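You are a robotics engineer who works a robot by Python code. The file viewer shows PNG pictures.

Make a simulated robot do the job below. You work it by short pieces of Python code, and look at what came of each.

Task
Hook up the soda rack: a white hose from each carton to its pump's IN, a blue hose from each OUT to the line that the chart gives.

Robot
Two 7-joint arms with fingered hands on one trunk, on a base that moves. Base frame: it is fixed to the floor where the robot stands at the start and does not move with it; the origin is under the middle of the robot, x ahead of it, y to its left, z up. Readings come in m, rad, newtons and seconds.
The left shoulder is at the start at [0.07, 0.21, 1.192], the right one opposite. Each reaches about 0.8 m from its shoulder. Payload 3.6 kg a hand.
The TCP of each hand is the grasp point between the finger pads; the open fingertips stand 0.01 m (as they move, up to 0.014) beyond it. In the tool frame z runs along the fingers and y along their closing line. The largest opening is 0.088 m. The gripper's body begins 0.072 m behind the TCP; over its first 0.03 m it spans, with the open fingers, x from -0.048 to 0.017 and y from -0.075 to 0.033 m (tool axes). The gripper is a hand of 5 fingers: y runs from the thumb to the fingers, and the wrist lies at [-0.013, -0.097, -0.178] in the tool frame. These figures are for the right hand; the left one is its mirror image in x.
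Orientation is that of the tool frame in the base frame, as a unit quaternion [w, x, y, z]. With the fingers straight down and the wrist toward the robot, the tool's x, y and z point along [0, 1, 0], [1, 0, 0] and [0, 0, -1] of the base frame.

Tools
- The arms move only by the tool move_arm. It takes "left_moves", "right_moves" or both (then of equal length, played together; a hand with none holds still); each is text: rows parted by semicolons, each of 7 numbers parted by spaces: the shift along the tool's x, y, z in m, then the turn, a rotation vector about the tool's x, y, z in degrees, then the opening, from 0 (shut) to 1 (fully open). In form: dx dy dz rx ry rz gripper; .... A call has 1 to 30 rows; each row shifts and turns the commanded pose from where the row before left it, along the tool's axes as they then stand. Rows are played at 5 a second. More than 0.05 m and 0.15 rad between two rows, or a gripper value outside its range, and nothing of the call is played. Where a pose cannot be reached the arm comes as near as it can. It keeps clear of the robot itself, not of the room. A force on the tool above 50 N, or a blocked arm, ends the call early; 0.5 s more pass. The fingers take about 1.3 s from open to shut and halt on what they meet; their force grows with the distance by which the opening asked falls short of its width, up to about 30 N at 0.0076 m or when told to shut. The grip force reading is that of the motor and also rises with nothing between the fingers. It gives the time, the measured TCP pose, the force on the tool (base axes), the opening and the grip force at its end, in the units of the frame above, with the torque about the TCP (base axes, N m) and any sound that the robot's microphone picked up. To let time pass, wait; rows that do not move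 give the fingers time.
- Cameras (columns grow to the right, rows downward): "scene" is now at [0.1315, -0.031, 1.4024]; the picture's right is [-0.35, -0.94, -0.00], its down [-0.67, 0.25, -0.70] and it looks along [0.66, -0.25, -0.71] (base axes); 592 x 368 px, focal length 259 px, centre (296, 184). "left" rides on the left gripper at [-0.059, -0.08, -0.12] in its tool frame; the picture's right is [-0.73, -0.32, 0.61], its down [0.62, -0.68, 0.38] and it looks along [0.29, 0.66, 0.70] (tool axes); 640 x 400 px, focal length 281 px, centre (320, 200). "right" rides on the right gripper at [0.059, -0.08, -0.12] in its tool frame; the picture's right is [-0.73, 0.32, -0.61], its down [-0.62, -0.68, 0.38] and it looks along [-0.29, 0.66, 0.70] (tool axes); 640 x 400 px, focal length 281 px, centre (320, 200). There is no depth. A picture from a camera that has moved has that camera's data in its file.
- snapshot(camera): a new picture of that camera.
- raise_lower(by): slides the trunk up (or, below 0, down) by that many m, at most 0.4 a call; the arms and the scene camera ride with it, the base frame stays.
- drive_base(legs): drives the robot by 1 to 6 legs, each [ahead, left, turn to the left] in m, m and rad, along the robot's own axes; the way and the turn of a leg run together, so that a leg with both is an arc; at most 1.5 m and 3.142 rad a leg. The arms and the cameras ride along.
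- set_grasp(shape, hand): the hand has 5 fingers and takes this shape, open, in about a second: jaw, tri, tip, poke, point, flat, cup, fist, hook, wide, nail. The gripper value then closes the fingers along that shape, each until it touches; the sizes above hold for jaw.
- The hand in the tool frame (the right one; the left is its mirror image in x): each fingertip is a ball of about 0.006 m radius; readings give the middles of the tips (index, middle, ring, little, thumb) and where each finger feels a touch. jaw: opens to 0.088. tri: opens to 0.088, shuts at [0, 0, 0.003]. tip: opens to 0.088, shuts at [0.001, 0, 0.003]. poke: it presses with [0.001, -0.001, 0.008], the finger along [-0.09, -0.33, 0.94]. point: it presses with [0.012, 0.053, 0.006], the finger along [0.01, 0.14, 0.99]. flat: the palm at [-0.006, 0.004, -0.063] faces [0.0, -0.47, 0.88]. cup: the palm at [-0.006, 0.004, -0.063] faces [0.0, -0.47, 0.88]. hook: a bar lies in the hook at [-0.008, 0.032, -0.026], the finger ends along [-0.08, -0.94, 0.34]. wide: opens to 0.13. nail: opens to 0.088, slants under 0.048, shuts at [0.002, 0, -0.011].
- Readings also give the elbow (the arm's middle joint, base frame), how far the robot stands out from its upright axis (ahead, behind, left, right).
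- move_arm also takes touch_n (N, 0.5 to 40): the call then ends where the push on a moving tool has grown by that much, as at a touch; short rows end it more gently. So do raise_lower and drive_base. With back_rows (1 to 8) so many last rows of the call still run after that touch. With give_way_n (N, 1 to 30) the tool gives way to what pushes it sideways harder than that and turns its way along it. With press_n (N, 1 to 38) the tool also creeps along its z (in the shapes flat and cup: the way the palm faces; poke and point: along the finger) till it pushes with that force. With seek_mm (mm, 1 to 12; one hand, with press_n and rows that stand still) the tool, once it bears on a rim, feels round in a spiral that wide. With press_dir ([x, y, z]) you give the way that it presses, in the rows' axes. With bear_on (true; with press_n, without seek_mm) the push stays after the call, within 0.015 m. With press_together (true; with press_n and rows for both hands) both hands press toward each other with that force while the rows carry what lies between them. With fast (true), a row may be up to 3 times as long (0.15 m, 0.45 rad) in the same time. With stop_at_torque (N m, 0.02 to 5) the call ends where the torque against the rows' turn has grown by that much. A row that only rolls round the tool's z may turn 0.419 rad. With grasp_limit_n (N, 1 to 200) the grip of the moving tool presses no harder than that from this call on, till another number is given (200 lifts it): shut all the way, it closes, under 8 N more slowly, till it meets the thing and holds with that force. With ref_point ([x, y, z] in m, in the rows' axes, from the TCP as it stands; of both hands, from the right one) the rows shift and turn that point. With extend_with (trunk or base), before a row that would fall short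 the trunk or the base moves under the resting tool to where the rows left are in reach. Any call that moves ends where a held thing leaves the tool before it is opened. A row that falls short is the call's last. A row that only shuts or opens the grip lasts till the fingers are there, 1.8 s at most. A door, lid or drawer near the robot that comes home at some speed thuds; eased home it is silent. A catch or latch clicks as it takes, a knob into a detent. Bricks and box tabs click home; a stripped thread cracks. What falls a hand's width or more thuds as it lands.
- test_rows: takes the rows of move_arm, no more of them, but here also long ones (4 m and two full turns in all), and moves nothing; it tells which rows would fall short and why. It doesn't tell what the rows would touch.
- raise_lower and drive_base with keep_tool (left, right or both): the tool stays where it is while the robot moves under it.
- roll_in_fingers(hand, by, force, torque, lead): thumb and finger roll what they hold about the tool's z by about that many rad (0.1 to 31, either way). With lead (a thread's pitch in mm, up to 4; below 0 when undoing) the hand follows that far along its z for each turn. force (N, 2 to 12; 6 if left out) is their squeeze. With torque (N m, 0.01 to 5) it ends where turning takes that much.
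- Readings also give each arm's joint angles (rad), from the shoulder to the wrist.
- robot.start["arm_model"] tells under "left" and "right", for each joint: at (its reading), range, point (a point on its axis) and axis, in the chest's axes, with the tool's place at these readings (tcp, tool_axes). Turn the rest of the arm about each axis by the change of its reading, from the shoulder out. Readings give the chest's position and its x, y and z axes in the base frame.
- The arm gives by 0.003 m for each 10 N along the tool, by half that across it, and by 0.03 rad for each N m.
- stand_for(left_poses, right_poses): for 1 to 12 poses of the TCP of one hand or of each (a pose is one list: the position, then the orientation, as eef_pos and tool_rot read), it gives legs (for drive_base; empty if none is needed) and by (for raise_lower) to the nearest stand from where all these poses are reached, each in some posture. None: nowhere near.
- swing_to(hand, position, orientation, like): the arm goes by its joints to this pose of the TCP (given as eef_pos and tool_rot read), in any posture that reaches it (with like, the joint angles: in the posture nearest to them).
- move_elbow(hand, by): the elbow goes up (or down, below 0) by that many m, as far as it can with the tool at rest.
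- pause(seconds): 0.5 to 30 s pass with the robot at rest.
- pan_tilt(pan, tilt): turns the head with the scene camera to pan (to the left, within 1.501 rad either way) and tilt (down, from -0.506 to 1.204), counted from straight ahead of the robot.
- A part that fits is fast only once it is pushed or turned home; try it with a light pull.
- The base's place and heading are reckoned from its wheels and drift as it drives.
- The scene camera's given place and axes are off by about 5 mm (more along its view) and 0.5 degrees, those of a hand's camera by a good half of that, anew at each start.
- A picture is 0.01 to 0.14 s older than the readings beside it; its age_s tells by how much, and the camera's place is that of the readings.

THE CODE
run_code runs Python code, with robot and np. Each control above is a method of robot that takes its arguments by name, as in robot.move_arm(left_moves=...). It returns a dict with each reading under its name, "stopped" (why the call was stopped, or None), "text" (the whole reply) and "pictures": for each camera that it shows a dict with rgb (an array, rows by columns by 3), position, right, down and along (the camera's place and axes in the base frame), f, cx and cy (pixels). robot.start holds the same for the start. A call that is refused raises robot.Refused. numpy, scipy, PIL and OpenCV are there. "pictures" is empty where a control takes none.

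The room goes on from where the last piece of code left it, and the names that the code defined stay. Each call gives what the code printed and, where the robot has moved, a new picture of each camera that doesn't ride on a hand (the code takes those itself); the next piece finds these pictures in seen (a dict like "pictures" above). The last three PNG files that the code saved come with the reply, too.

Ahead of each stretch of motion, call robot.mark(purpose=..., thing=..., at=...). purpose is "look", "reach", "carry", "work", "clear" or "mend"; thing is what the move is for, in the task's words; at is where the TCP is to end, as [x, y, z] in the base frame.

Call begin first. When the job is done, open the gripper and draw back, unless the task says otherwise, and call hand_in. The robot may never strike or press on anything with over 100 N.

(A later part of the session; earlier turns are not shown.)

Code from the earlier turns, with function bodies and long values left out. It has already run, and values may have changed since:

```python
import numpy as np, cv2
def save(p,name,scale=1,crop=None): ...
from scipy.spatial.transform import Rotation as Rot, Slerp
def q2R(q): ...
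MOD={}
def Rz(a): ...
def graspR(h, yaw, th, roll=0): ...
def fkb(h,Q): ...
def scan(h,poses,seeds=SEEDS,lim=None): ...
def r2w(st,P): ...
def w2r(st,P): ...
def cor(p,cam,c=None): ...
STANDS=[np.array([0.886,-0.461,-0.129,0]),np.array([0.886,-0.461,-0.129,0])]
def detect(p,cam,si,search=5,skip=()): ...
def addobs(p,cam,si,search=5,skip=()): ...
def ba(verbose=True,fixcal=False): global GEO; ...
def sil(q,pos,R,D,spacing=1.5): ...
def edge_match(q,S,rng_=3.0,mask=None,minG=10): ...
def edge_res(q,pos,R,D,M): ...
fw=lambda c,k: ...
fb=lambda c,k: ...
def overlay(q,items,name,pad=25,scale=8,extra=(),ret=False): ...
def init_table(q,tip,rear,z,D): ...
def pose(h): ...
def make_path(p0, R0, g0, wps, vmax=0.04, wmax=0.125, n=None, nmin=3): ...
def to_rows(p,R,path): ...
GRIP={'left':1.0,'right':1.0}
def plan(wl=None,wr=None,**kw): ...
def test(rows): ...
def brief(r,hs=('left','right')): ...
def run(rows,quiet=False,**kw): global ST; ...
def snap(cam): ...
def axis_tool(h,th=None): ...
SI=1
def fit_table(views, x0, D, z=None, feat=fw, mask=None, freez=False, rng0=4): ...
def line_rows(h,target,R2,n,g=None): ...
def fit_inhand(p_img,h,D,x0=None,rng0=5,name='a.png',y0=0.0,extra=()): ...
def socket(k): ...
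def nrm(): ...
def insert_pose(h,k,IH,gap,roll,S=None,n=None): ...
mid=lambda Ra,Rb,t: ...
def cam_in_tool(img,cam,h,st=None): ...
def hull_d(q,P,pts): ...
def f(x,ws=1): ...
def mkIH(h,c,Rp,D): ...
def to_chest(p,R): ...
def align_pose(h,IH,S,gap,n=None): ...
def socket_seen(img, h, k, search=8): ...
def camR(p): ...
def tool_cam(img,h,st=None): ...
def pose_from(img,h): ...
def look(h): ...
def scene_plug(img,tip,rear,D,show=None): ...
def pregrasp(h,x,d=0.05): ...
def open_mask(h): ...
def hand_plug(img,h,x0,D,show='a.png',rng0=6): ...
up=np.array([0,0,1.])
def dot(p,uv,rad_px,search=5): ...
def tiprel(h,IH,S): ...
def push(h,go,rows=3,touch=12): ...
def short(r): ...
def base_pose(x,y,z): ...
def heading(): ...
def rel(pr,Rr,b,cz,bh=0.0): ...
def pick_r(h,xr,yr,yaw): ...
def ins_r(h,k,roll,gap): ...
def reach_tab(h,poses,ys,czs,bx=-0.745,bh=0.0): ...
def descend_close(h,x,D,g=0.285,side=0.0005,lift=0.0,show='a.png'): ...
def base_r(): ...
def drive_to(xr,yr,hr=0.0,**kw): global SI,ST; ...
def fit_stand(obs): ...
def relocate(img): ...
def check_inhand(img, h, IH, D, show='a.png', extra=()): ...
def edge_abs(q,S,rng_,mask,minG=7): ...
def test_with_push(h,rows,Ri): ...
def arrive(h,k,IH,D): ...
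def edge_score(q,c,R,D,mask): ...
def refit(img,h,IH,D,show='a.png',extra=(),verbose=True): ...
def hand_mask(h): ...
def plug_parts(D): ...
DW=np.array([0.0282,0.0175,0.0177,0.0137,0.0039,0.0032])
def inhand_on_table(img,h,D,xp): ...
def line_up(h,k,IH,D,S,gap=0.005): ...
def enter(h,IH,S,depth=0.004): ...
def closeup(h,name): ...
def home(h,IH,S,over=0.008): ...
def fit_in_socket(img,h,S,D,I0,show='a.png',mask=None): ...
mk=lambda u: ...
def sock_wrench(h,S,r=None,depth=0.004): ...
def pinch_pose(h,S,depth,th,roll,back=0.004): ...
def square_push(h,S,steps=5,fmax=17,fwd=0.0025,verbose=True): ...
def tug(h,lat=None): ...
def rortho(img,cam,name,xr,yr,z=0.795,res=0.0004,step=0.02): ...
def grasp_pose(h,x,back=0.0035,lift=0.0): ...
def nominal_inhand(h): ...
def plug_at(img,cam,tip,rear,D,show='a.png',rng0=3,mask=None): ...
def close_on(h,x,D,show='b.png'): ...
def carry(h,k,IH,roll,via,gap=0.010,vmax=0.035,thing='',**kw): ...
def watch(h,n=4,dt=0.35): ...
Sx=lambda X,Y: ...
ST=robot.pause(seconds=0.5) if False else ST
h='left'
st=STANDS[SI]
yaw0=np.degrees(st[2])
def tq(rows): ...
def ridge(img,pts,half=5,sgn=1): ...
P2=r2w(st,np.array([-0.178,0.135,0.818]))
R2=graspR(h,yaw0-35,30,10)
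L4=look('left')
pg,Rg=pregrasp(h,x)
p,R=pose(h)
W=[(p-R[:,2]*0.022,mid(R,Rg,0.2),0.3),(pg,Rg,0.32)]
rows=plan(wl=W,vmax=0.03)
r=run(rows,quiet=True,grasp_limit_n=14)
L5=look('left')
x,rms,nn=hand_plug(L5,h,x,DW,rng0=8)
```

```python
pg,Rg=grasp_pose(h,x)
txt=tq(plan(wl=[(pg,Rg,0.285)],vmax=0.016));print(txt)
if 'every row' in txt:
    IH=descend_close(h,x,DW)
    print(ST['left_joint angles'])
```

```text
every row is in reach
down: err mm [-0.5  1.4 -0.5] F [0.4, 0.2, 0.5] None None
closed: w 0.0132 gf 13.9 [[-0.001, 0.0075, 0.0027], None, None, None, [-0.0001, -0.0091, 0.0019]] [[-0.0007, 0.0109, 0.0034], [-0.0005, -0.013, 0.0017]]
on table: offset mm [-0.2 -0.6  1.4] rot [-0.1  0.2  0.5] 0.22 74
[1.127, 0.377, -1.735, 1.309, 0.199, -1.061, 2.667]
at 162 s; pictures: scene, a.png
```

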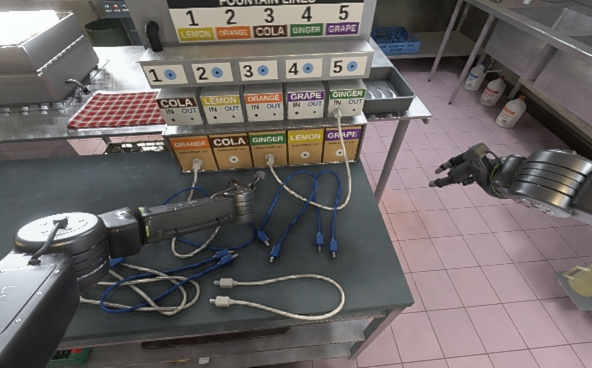

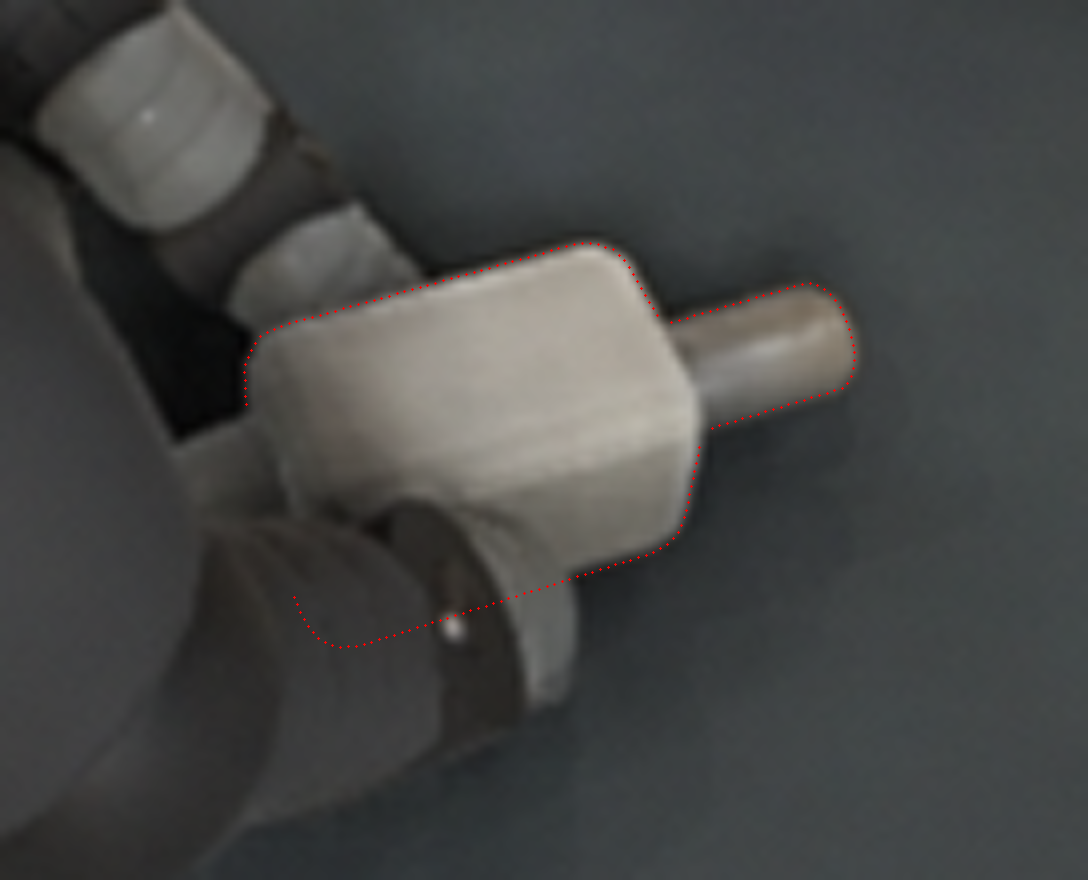

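```python
print(MOD['left']['rng'].round(2).tolist())
n=nrm();S=socket('i3')
ps=[];lab=[]
for th in (40,50,60,70):
    for ro in (30,45,60,75,90):
        ps.append(to_chest(*pinch_pose(h,S,0.014,th,ro)));lab.append((th,ro))
Q,M=scan(h,ps)
for l,q_,m in zip(lab,Q,M):print(l,q_.round(2),round(m,2))
```

```text
[[-1.15, 2.97], [-0.4, 2.57], [-2.57, 2.57], [0.03, 2.51], [-2.86, 2.86], [-1.41, 1.41], [-3.0, 3.0]]
(40, 30) [ 1.64 -0.01 -1.97  0.73 -1.79  1.13 -0.31] 0.29
(40, 45) [ 1.61  0.14 -1.85  0.86 -1.75  0.99 -0.26] 0.42
(40, 60) [ 1.53  0.26 -1.69  0.94 -1.71  0.87 -0.28] 0.55
(40, 75) [ 1.42  0.34 -1.52  0.96 -1.6   0.75 -0.38] 0.66
(40, 90) [ 1.29  0.38 -1.37  0.95 -1.39  0.65 -0.57] 0.76
(50, 30) [ 1.65  0.02 -2.01  0.88 -1.98  1.11  0.01] 0.3
(50, 45) [ 1.62  0.16 -1.9   0.99 -1.97  0.98  0.08] 0.44
(50, 60) [ 1.62  0.25 -1.92  1.06 -1.84  0.76  0.14] 0.65
(50, 75) [ 1.43  0.36 -1.58  1.1  -1.91  0.71  0.07] 0.71
(50, 90) [ 1.31  0.41 -1.43  1.1  -1.76  0.56 -0.05] 0.81
(60, 30) [ 1.64  0.01 -2.07  0.95 -2.15  1.13  0.28] 0.28
(60, 45) [ 1.62  0.13 -1.97  1.05 -2.15  1.    0.39] 0.41
(60, 60) [ 1.56  0.24 -1.84  1.12 -2.16  0.87  0.46] 0.55
(60, 75) [ 1.46  0.34 -1.68  1.17 -2.17  0.73  0.49] 0.68
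(60, 90) [ 1.34  0.4  -1.51  1.18 -2.13  0.58  0.47] 0.73
(70, 30) [ 1.62 -0.04 -2.13  0.95 -2.28  1.18  0.52] 0.24
(70, 45) [ 1.62  0.07 -2.05  1.05 -2.27  1.06  0.66] 0.36
(70, 60) [ 1.6   0.18 -1.95  1.13  0.85 -0.93 -2.36] 0.49
(70, 75) [ 1.56  0.27 -1.88  1.19  0.84 -0.77 -2.24] 0.65
(70, 90) [ 1.45  0.35 -1.72  1.22  0.79 -0.63 -2.18] 0.76
at 162 s; pictures: none, as the robot has not moved
```

```python
def via(p,R,pi,Ri):
    return [(p+up*0.035,R,0),(pi-n*0.05-up*0.06,mid(R,Ri,0.65),0),(pi-n*0.02,Ri,0)]
r=carry(h,'i3',IH,50,via,gap=0.008,thing='ORANGE white hose to ORANGE pump IN')
if r:
    img=look(h);S=socket_seen(img,h,'i3');p,R=pose(h)
    I2=refit(img,h,IH,DW,extra=[R.T@(S-p)])
    a=Rz(st[2]).T@R@I2['a'];print('tip rel',tiprel(h,I2,S).round(1),'axis off',np.degrees(a[1:]).round(1))
```

```text
12 rows: every row is in reach
carried None F [1.2, 0.6, -1.2] w 0.0124 q [1.306, 0.26, -1.215, 1.108, 0.885, -1.255, 2.859] [[-0.0007, 0.0109, 0.0034], [-0.0005, -0.013, 0.0017]] []
socket shift mm [-1.5  0.2 -0.7]
    -13.62 [0.4 0.2 0. ] [ 1.7 -4.  -3.3] 96 0.37 tip moved [ 0.1 -1.7  2.1]
    -13.62 [0.4 0.2 0. ] [ 1.7 -3.9 -3.3] 95 0.37 tip moved [ 0.1 -1.7  2.1]
    -13.61 [0.4 0.2 0. ] [ 1.7 -3.9 -3.3] 95 0.37 tip moved [ 0.2 -1.7  2.1]
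tip rel [-8.1  2.9  2.8] axis off [0.9 4.7]
at 166 s; pictures: scene, a.png
```

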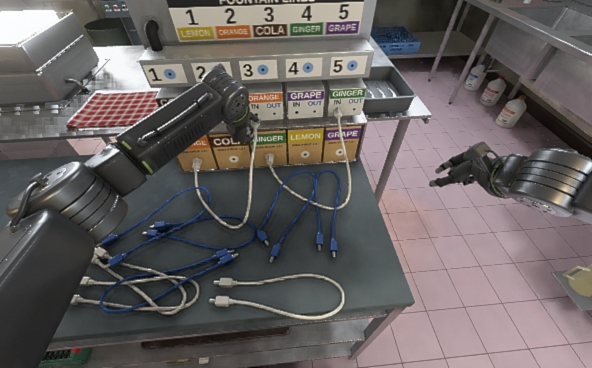

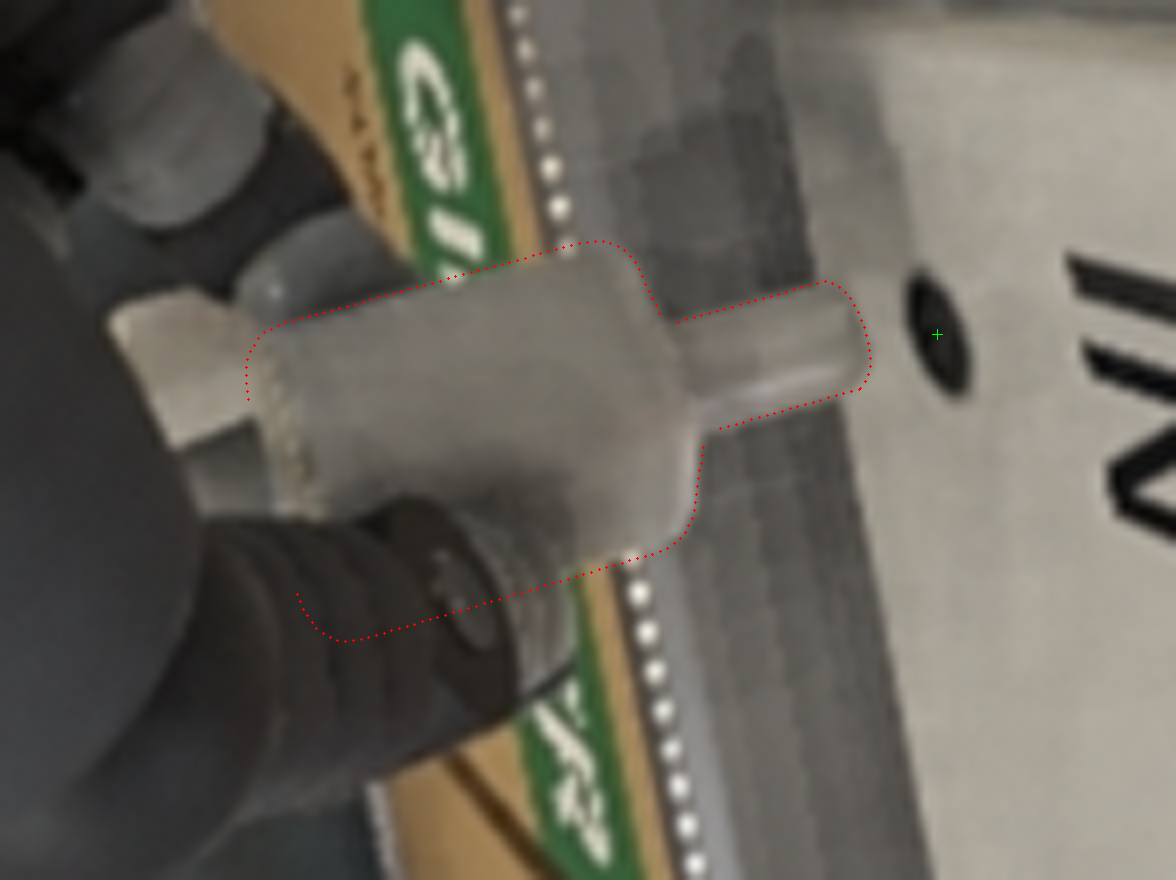

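```python
def blend(h,I1,I2,t,D):
    return mkIH(h,I1['c']*(1-t)+I2['c']*t,mid(I1['R'],I2['R'],t),D)
print(tiprel(h,IH,S).round(1))
overlay(tool_cam(img,h),[(IH['c'],IH['R'],DW)],'a.png',30,8,extra=[R.T@(S-p)])
```

```text
[-8.2  2.3  0.2]
at 166 s; pictures: a.png
```

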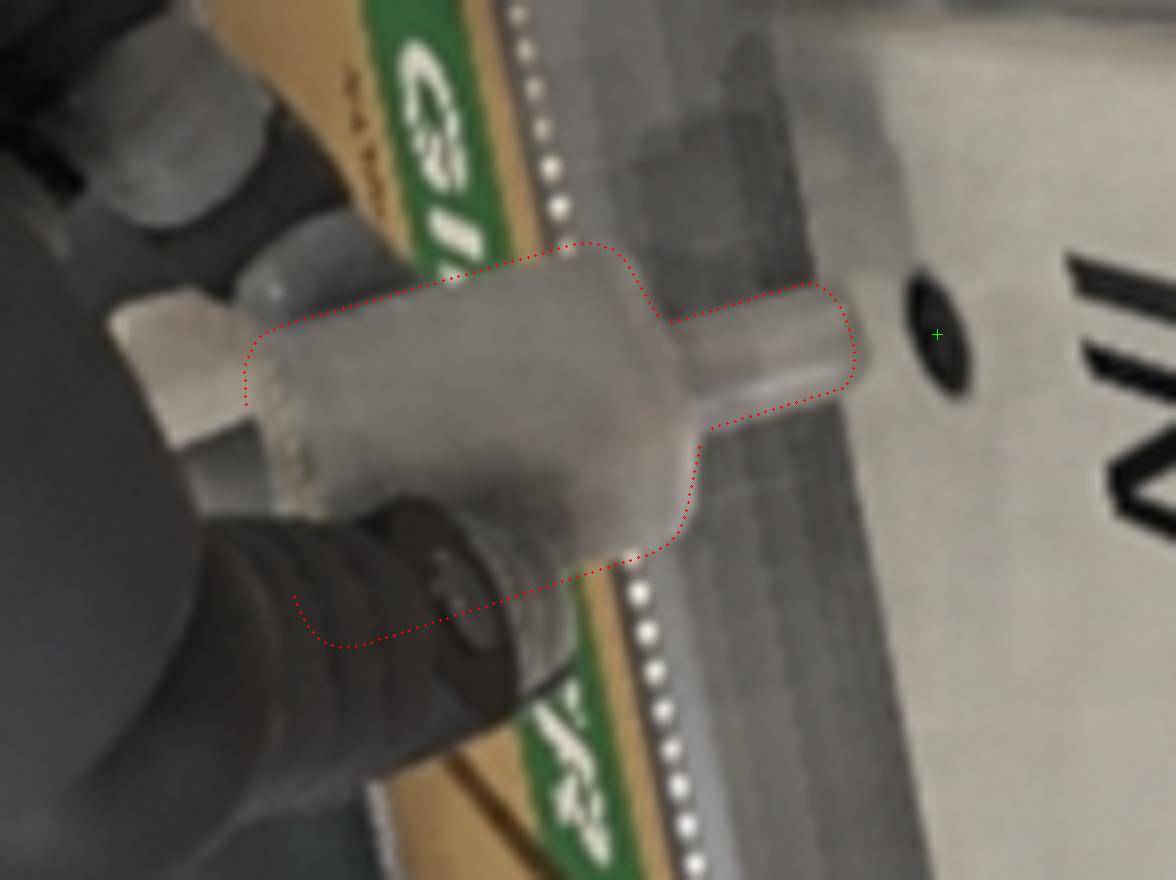

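```python
IH=blend(h,IH,I2,0.6,DW)
robot.mark(purpose='work',thing='ORANGE white hose into ORANGE pump IN',at=(align_pose(h,IH,S,-0.0137)[0]).tolist())
r,d=enter(h,IH,S,depth=0.006)
print(np.array(r[h+'_fingertips'])[[0,4]].tolist(),r[h+'_joint angles'])
img=closeup(h,'a.png')
```

```text
enter: stopped in row 7 (left hand):  tip rel [ 6.3 -2.4  0.3] F [-2.4, -0.2, 0.0] []
[[-0.0007, 0.0109, 0.0034], [0.0, -0.0117, 0.0024]] [1.337, 0.182, -1.192, 0.934, 0.939, -1.253, 2.752]
at 168 s; pictures: scene, a.png
```

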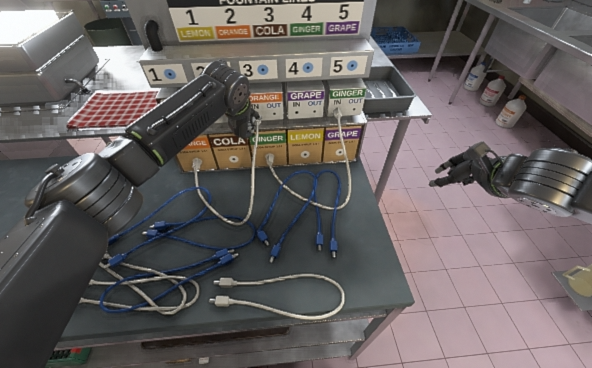

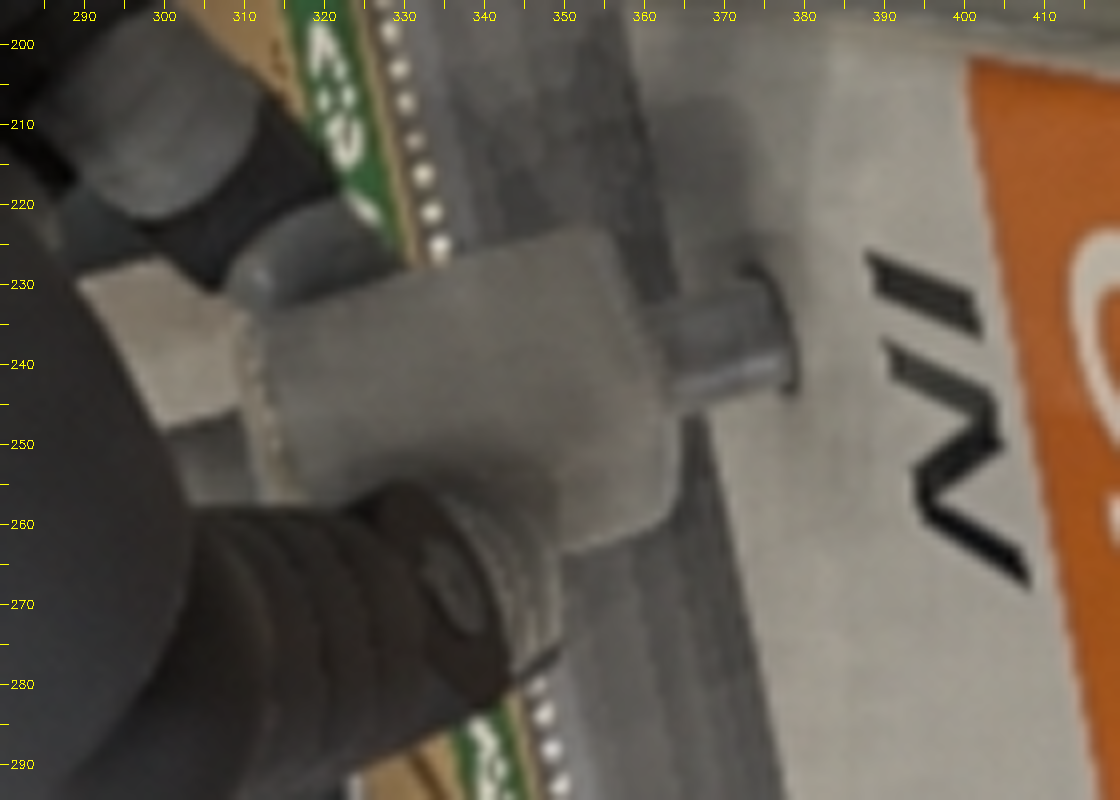

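```python
def heard(r): return [l for l in r['text'].split('\n') if 'heard' in l]
def press_home(h,S,f=16,nrows=8,gw=1.5,lim=22):
    p,R=pose(h);d=R.T@nrm();Rk=Rz(STANDS[SI][2])
    kw=dict(press_n=f,press_dir=[float(v) for v in d],grasp_limit_n=lim)
    if gw:kw['give_way_n']=gw
    r=run({h:['0 0 0 0 0 0 0']*nrows},quiet=True,**kw);F,M=sock_wrench(h,S);p2,R2=pose(h)
    print('press:',r['stopped'],'moved',(Rk.T@(p2-p)*1e3).round(1),'turned',Rot.from_matrix(R.T@R2).as_rotvec(degrees=True).round(1),'F',F.round(1),'M',M.round(2),(np.array(r[h+'_fingertips'])[[0,4]]*1e3).round(1).tolist(),heard(r));short(r)
    return r
r=press_home(h,S)
print(r['text'][:700])
img=closeup(h,'a.png')
```

```text
press: None moved [5.5 0.2 0.9] turned [-0.2 -0.1  0. ] F [-7.4  1.6 -1.2] M [-0.03  0.01 -0.  ] [[-0.4, 11.2, 2.6], [3.1, -11.7, 0.6]] []
time_s: 169.6
left_eef_pos: [0.8914, -0.4501, 0.9836]
left_tool_rot: [0.259, -0.087, 0.87, -0.411]
left_contact_force: [-11.7, 3.8, 0.4]
left_mean force: [-7.07, 2.58, -1.15]
left_wrist_torque: [-0.02, 0.05, 0.04]
left_gripper_width: 0.0113
left_grip_force: 22.7
left_shape: tip
left_fingertips: [[-0.0004, 0.0112, 0.0026], [0.0072, -0.0013, -0.049], [0.0209, -0.0039, -0.0548], [0.0308, -0.0042, -0.0592], [0.0031, -0.0117, 0.0006]]
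left_touch: [[0.0011, 0.0092, 0.0031], -, -, -, [0.0033, -0.0081, 0.0018]]
left_joint angles: [1.346, 0.15, -1.185, 0.857, 0.948, -1.236, 2.71]
left_elbow: [0.5555, -0.2131, 1.1245]
right_eef_pos: [0.5772, -0.7835, 1.0004]
right_tool_rot: [-0.11, 0.889, 0.345, 0.281
at 170 s; pictures: scene, a.png
```

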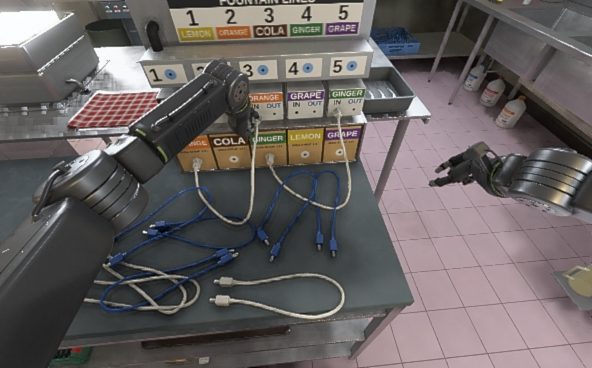

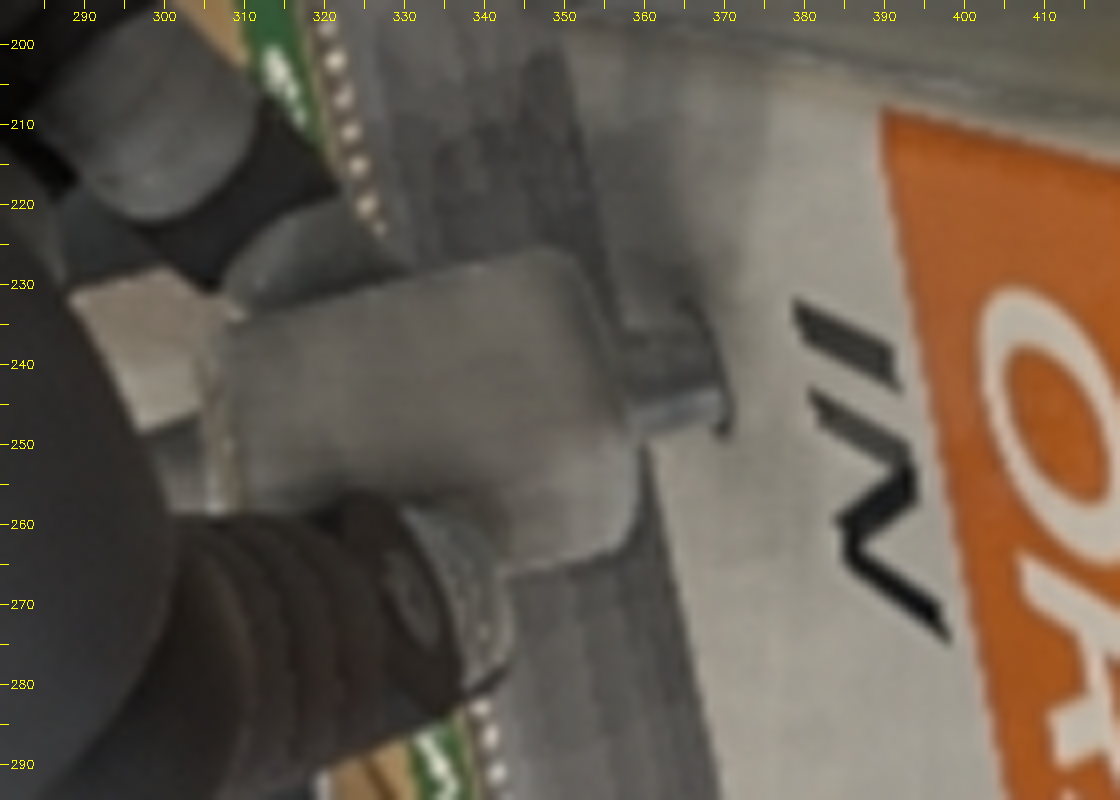

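```python
r=press_home(h,S,f=18,nrows=8,gw=1.0,lim=24)
print(r['left_contact_force'],r['left_wrist_torque'])
img=closeup(h,'a.png')
```

```text
press: None moved [4.2 0.4 2.5] turned [ 0.1  0.  -0.1] F [-13.7   1.4  -0. ] M [-0.08  0.09  0.  ] [[-0.4, 11.2, 2.6], [5.6, -11.5, 1.1]] []
[-15.4, 2.5, 0.0] [-0.06, 0.11, 0.02]
at 171 s; pictures: scene, a.png
```

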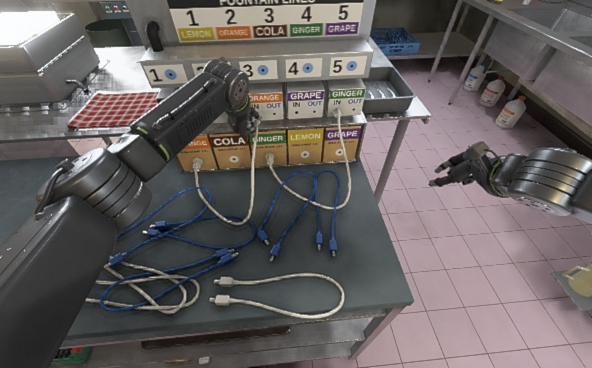

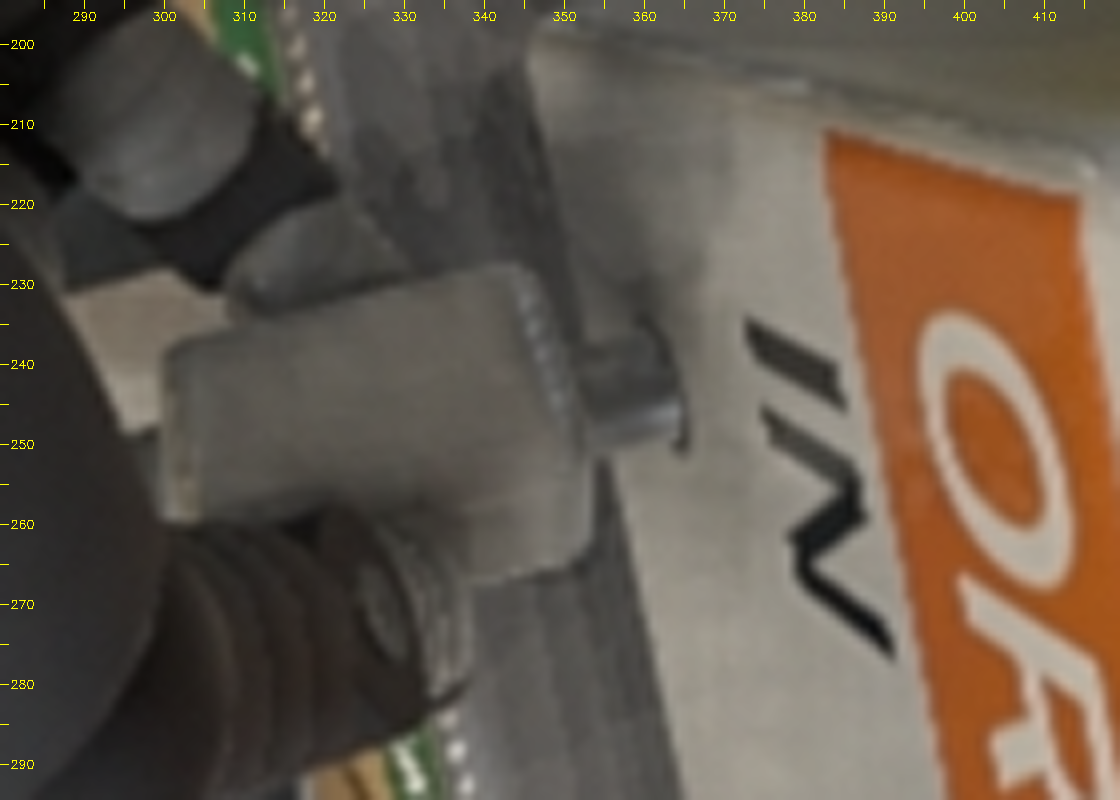

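```python
def press_rows(h,S,rows,f=16,lim=24,**kw):
    p,R=pose(h);d=R.T@nrm();Rk=Rz(STANDS[SI][2])
    r=run({h:rows},quiet=True,press_n=f,press_dir=[float(v) for v in d],grasp_limit_n=lim,**kw);p2,R2=pose(h)
    F=np.array(r[h+'_contact_force']);T=np.array(r[h+'_wrist_torque']);M=T+np.cross(p2-S-nrm()*0.004,F)
    print('press:',r['stopped'],'moved',(Rk.T@(p2-p)*1e3).round(1),'turned',Rot.from_matrix(R.T@R2).as_rotvec(degrees=True).round(1),'F',(Rk.T@F).round(1),'Ftool',(R2.T@F).round(1),'M',(Rk.T@M).round(2),(np.array(r[h+'_fingertips'])[[0,4]]*1e3).round(1).tolist(),heard(r));short(r)
    return r
r=press_rows(h,S,['0 -0.0013 0 0 0 0 0']*4+['0 0 0 0 0 0 0']*2,f=16,lim=24)
img=closeup(h,'a.png')
```

```text
press: None moved [ 0.2 -1.6  3.3] turned [-0.4 -0.  -0. ] F [-14.3   5.   -5. ] Ftool [10.7  7.6 -9. ] M [-0.01  0.03 -0.03] [[-0.8, 14.1, 3.8], [7.7, -10.5, 0.5]] []
at 173 s; pictures: scene, a.png
```

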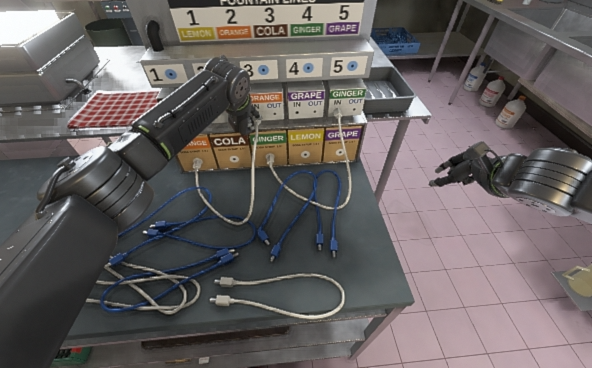

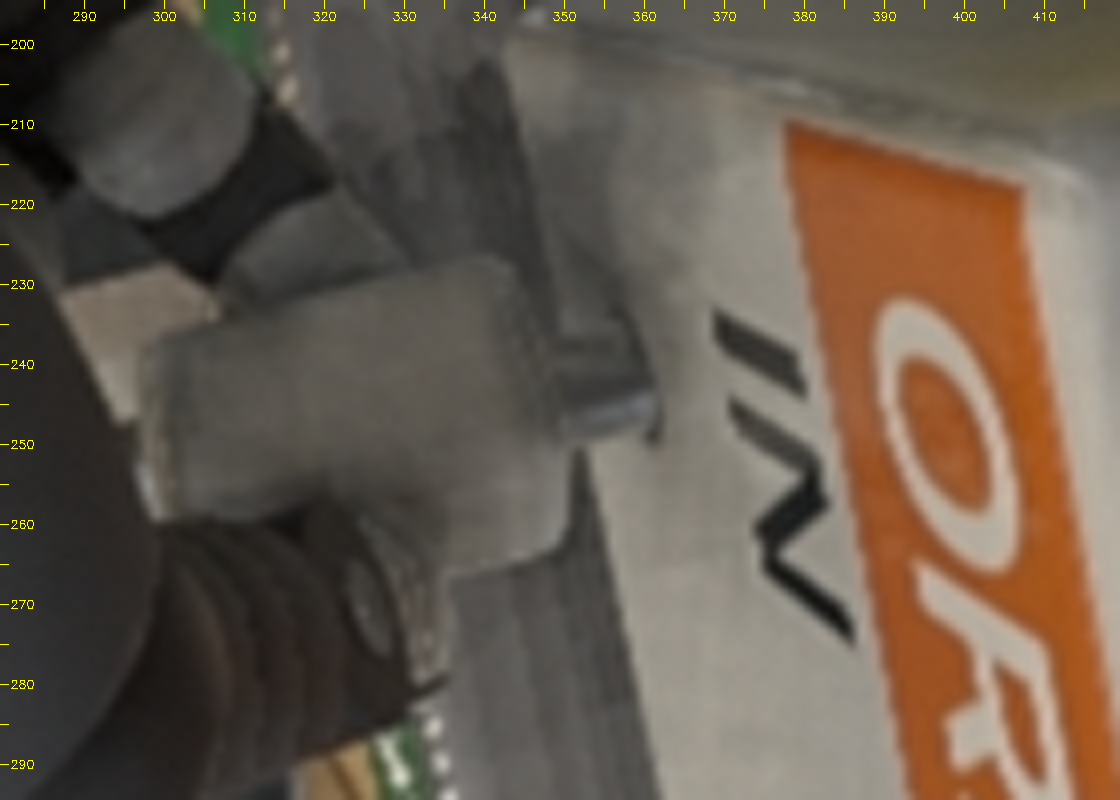

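```python
I3=fit_in_socket(img,h,S,DW,IH)
print(ST['left_joint angles'])
ps=[];lab=[]
for th in (40,45,50,55,60):
    for ro in (30,50,70,90):
        ps.append(to_chest(*pinch_pose(h,S,0.014,th,ro)));lab.append((th,ro))
lim=MOD[h]['rng'].copy();lim[5,1]=-0.1;lim[6,0]=0.5
Q,M=scan(h,ps,seeds=np.array([ST['left_joint angles']]),lim=lim)
for l,q_,m in zip(lab,Q,M):print(l,q_.round(2),round(m,2))
```

```text
-10.1 depth 12.6 axis off deg (left,up) [-14.1   6.2] centre rel [-14.8   3.3  -1. ] pinch in plug [-3.9  9.6 -2.3] [ -5.1 -16.5  -5. ]
-10.5 depth 12.7 axis off deg (left,up) [-13.6  12.6] centre rel [-14.5   3.2  -2.7] pinch in plug [-4.7  7.  -3.9] [ -4.  -18.    3.9]
-9.4 depth 8.0 axis off deg (left,up) [-7.3 -0.4] centre rel [-19.6   2.3   0.3] pinch in plug [ 2.4 12.2 -1.9] [ -3.2 -13.3  -4.6]
-9.3 depth 7.9 axis off deg (left,up) [-7.4 -2.4] centre rel [-19.8   2.5   0.9] pinch in plug [ 2.9 12.4 -2.5] [ -3.2 -13.   -5. ]
[1.36, 0.126, -1.178, 0.806, 0.951, -1.236, 2.69]
(40, 30) [ 1.55  0.01 -1.7   0.72  1.1  -1.22  2.79] 0.19
(40, 50) [ 1.4   0.18 -1.34  0.89  1.03 -1.14  2.79] 0.21
(40, 70) [ 1.24  0.27 -1.08  0.96  1.11 -1.01  2.73] 0.28
(40, 90) [ 1.12  0.31 -0.96  0.94  1.4  -0.83  2.58] 0.42
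(45, 30) [ 1.43  0.04 -1.46  0.81  0.78 -1.31  2.86] 0.11
(45, 50) [ 1.24  0.14 -1.03  0.96  0.68 -1.25  2.82] 0.16
(45, 70) [ 1.09  0.18 -0.77  1.03  0.77 -1.12  2.77] 0.23
(45, 90) [ 1.01  0.24 -0.71  1.03  1.07 -0.92  2.71] 0.3
(50, 30) [ 1.26  0.02 -1.12  0.87  0.38 -1.39  2.84] 0.02
(50, 50) [ 1.08  0.04 -0.71  1.02  0.32 -1.33  2.77] 0.09
(50, 70) [ 0.97  0.06 -0.5   1.09  0.47 -1.21  2.75] 0.21
(50, 90) [ 0.89  0.1  -0.41  1.1   0.74 -1.04  2.73] 0.27
(55, 30) [ 1.23  0.02 -1.12  0.92  0.29 -1.39  2.93] 0.02
(55, 50) [ 0.96 -0.11 -0.43  1.05 -0.02 -1.33  2.69] 0.08
(55, 70) [ 0.89 -0.06 -0.32  1.13  0.22 -1.23  2.73] 0.18
(55, 90) [ 0.83 -0.03 -0.22  1.15  0.5  -1.1   2.74] 0.26
(60, 30) [ 1.17 -0.   -1.05  0.94  0.13 -1.39  2.98] 0.02
(60, 50) [ 0.9  -0.2  -0.3   1.08 -0.23 -1.29  2.69] 0.12
(60, 70) [ 0.84 -0.16 -0.21  1.16  0.03 -1.22  2.74] 0.19
(60, 90) [ 0.79 -0.14 -0.11  1.18  0.3  -1.11  2.77] 0.23
at 173 s; pictures: a.png
```

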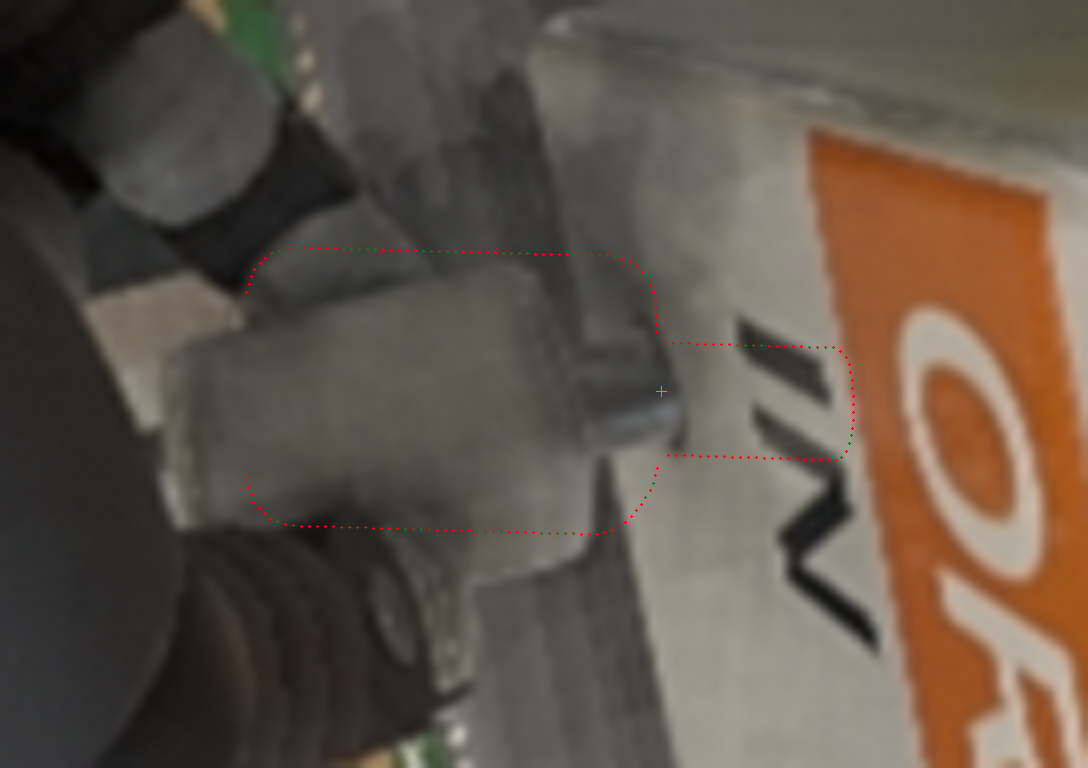

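```python
p,R=pose(h);Rk=Rz(st[2])
pa,Ra=pinch_pose(h,S,0.0065,42,50,back=0.001)
print('now->a',(Rk.T@(pa-p)*1e3).round(1),Rot.from_matrix(R.T@Ra).as_rotvec(degrees=True).round(1))
for th,ro in [(60,60),(65,65),(70,70),(70,80)]:
    path=[(pa,Ra,0)]+[(*pinch_pose(h,S,0.0065,42+(th-42)*t,50+(ro-50)*t,back=0.001),0) for t in np.linspace(0,1,7)[1:]]
    path.append((path[-1][0]+n*0.02,path[-1][1],0))
    print(th,ro,tq({h:to_rows(p,R,path)}))
```

```text
now->a [-5.4  0.4 -0.9] [ 1.8 -4.5  1.4]
60 60 every row is in reach
65 65 every row is in reach
70 70 every row is in reach
70 80 every row is in reach
at 173 s; pictures: scene
```

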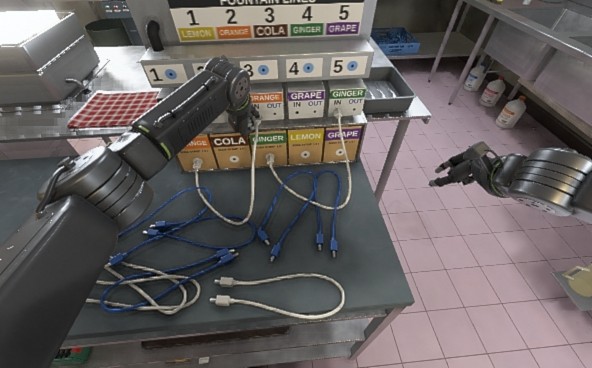

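```python
r_=robot.snapshot(camera='left');print([k for k in r_.keys()],r_['text'][:300])
```

```text
['stopped', 'text', 'taken', 'pictures'] taken
at 173 s; pictures: none, as the robot has not moved
```

```python
def wr(h,S,r=None,tag=''):
    r=r or ST;Rk=Rz(STANDS[SI][2]);p2,R2=np.array(r[h+'_eef_pos']),q2R(r[h+'_tool_rot'])
    F=np.array(r[h+'_contact_force']);T=np.array(r[h+'_wrist_torque']);M=T+np.cross(p2-S-nrm()*0.004,F)
    print(tag,r['stopped'],'pinch rel',(Rk.T@(p2+R2@[0,0,0.003]-S)*1e3).round(1),'F',(Rk.T@F).round(1),'Ftool',(R2.T@F).round(1),'M',(Rk.T@M).round(2),'gf',r[h+'_grip_force'],(np.array(r[h+'_fingertips'])[[0,4]]*1e3).round(1).tolist(),heard(r));short(r)
pa,Ra=pinch_pose(h,S,0.0065,42,51,back=0.0);pa=pa+Ra[:,1]*0.001
r=run(line_rows(h,pa,Ra,2),quiet=True,grasp_limit_n=9);wr(h,S)
img=closeup(h,'a.png')
```

```text
None pinch rel [-17.   -1.8  -1.6] F [-5.3  3.1 -0.5] Ftool [ 2.5  2.3 -5.1] M [ 0.03  0.04 -0.04] gf 9.1 [[0.4, 11.7, 3.7], [5.0, -12.7, 2.4]] []
at 174 s; pictures: scene, a.png
```

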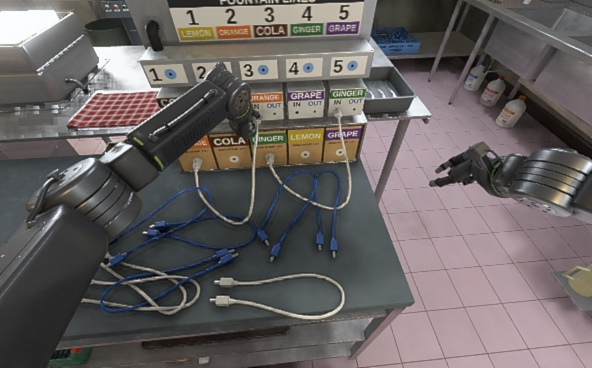

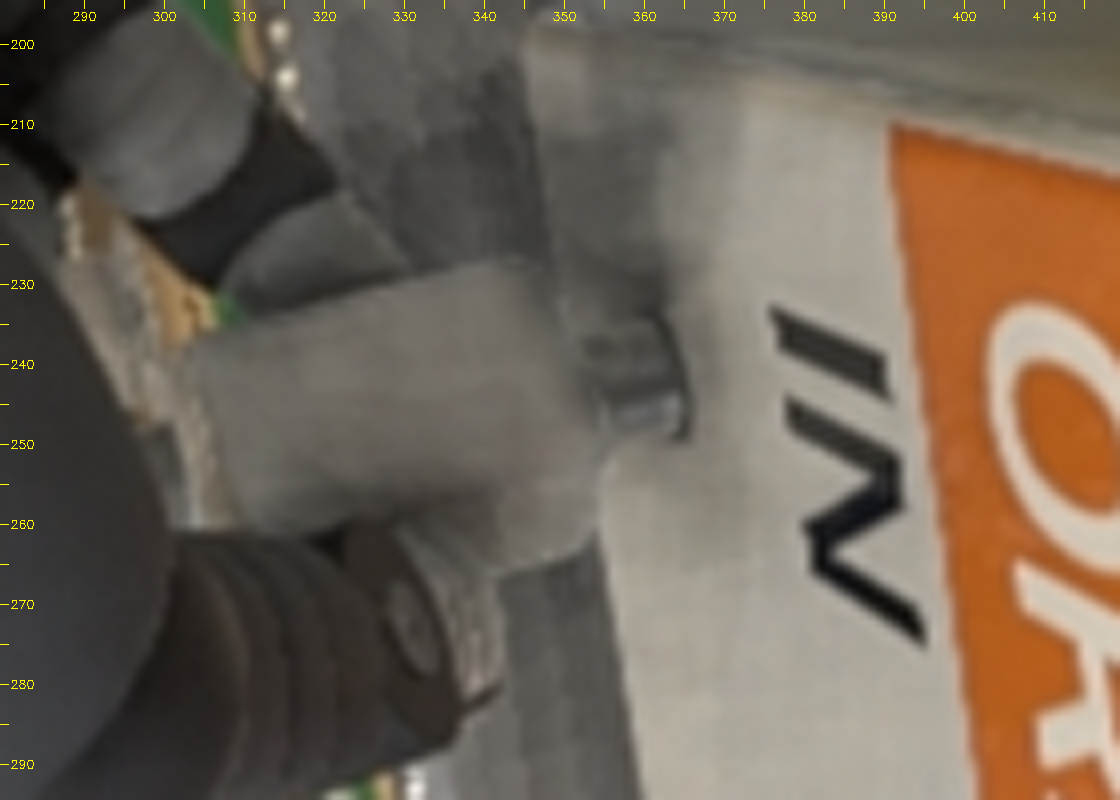

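```python
def pivot_rows(h,S,depth,th0,ro0,th1,ro1,back,nrow=6,g=0,yoff=0.0007,back0=None):
    p,R=pose(h);path=[];back0=back if back0 is None else back0
    for t in np.linspace(0,1,nrow+1)[1:]:
        pp,RR=pinch_pose(h,S,depth,th0+(th1-th0)*t,ro0+(ro1-ro0)*t,back=back0+(back-back0)*t);path.append((pp+RR[:,1]*yoff,RR,g))
    return {h:to_rows(p,R,path)}
rows=pivot_rows(h,S,0.0065,42,51,68,66,back=-0.002,nrow=6);print(tq(rows))
r=run(rows,quiet=True);wr(h,S);print(r[h+'_joint angles'])
img=closeup(h,'a.png')
```

```text
every row is in reach
 None pinch rel [-16.4  -2.2   0.7] F [-4.7  2.5 -0.6] Ftool [-0.   1.5 -5.1] M [ 0.04  0.06 -0.17] gf 9.2 [[0.4, 11.7, 3.7], [5.0, -12.7, 2.4]] []
[0.852, -0.084, -0.435, 1.187, -0.037, -1.215, 3.016]
at 177 s; pictures: scene, a.png
```

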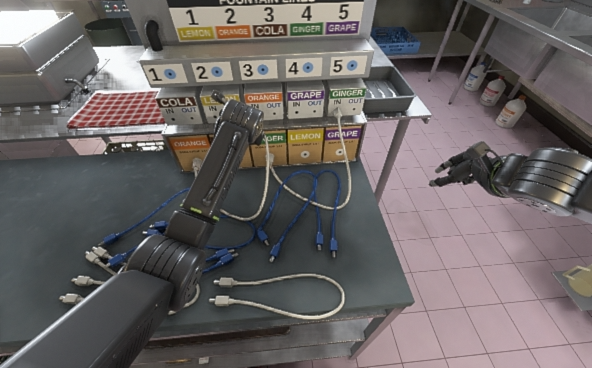

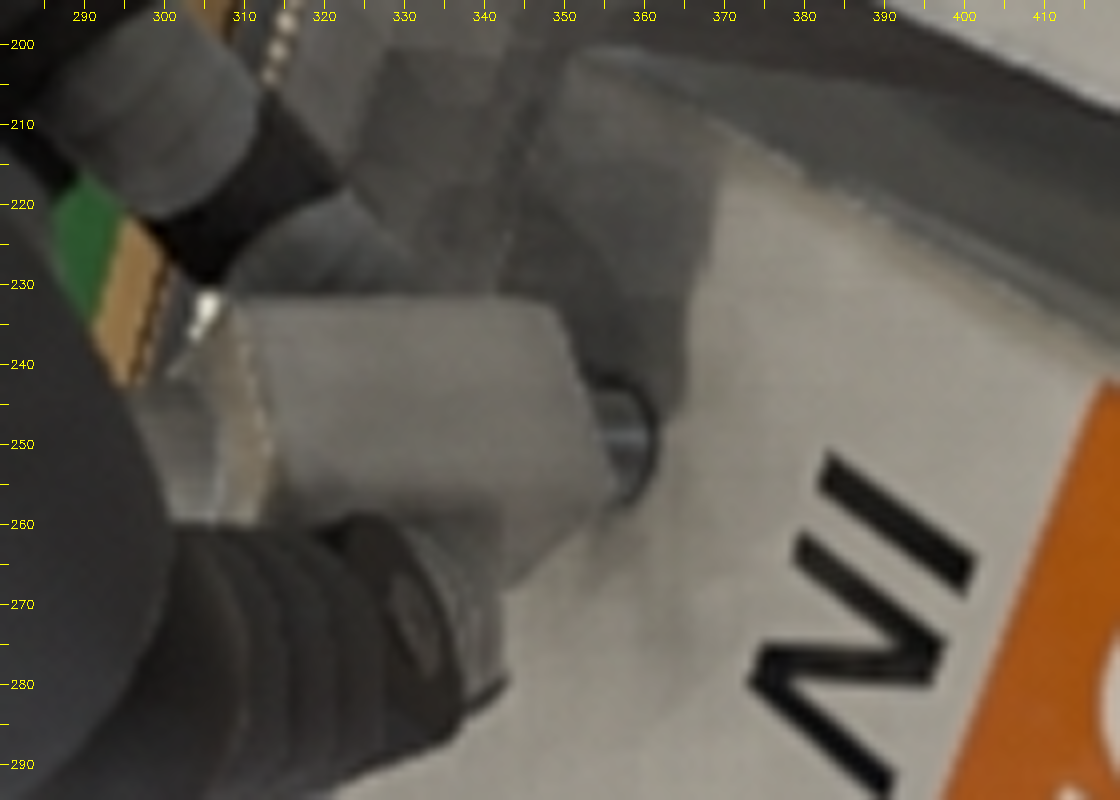

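```python
def show_in_socket(img,h,S,D,depth,name='a.png',scale=8):
    q=tool_cam(img,h);p,R=pose_from(img,h);n=nrm();a=R.T@n;y=np.array([0,1.,0]);y=y-a*(y@a);y/=np.linalg.norm(y)
    Rp=np.stack([a,y,np.cross(a,y)],1);St=R.T@(S-p);c=St+a*(depth-D[3]-D[0]/2)
    overlay(q,[(c,Rp,D)],name,30,scale,extra=[St]);return c,Rp
print(show_in_socket(img,h,S,DW,0.0065)[0])
save(img,'b.png',scale=2)
print(ST['left_wrist_torque'],ST['left_contact_force'],ST.get('left_touch'),ST['left_fingertips'])
print([(j.get('axis'),j.get('point')) for j in (robot.start['arm_model']['left']['joints'] if 'joints' in robot.start['arm_model']['left'] else [])][-1:])
```

```text
[ 0.001   0.0003 -0.0005]
[0.05, 0.07, -0.11] [-4.3, 3.1, -0.6] [[0.0004, 0.009, 0.0044], None, None, None, [0.0035, -0.0074, 0.0025]] [[0.0004, 0.0117, 0.0037], [0.0072, -0.0013, -0.049], [0.0209, -0.0039, -0.0548], [0.0302, -0.0034, -0.061], [0.005, -0.0127, 0.0024]]
[]
at 177 s; pictures: a.png, b.png
```

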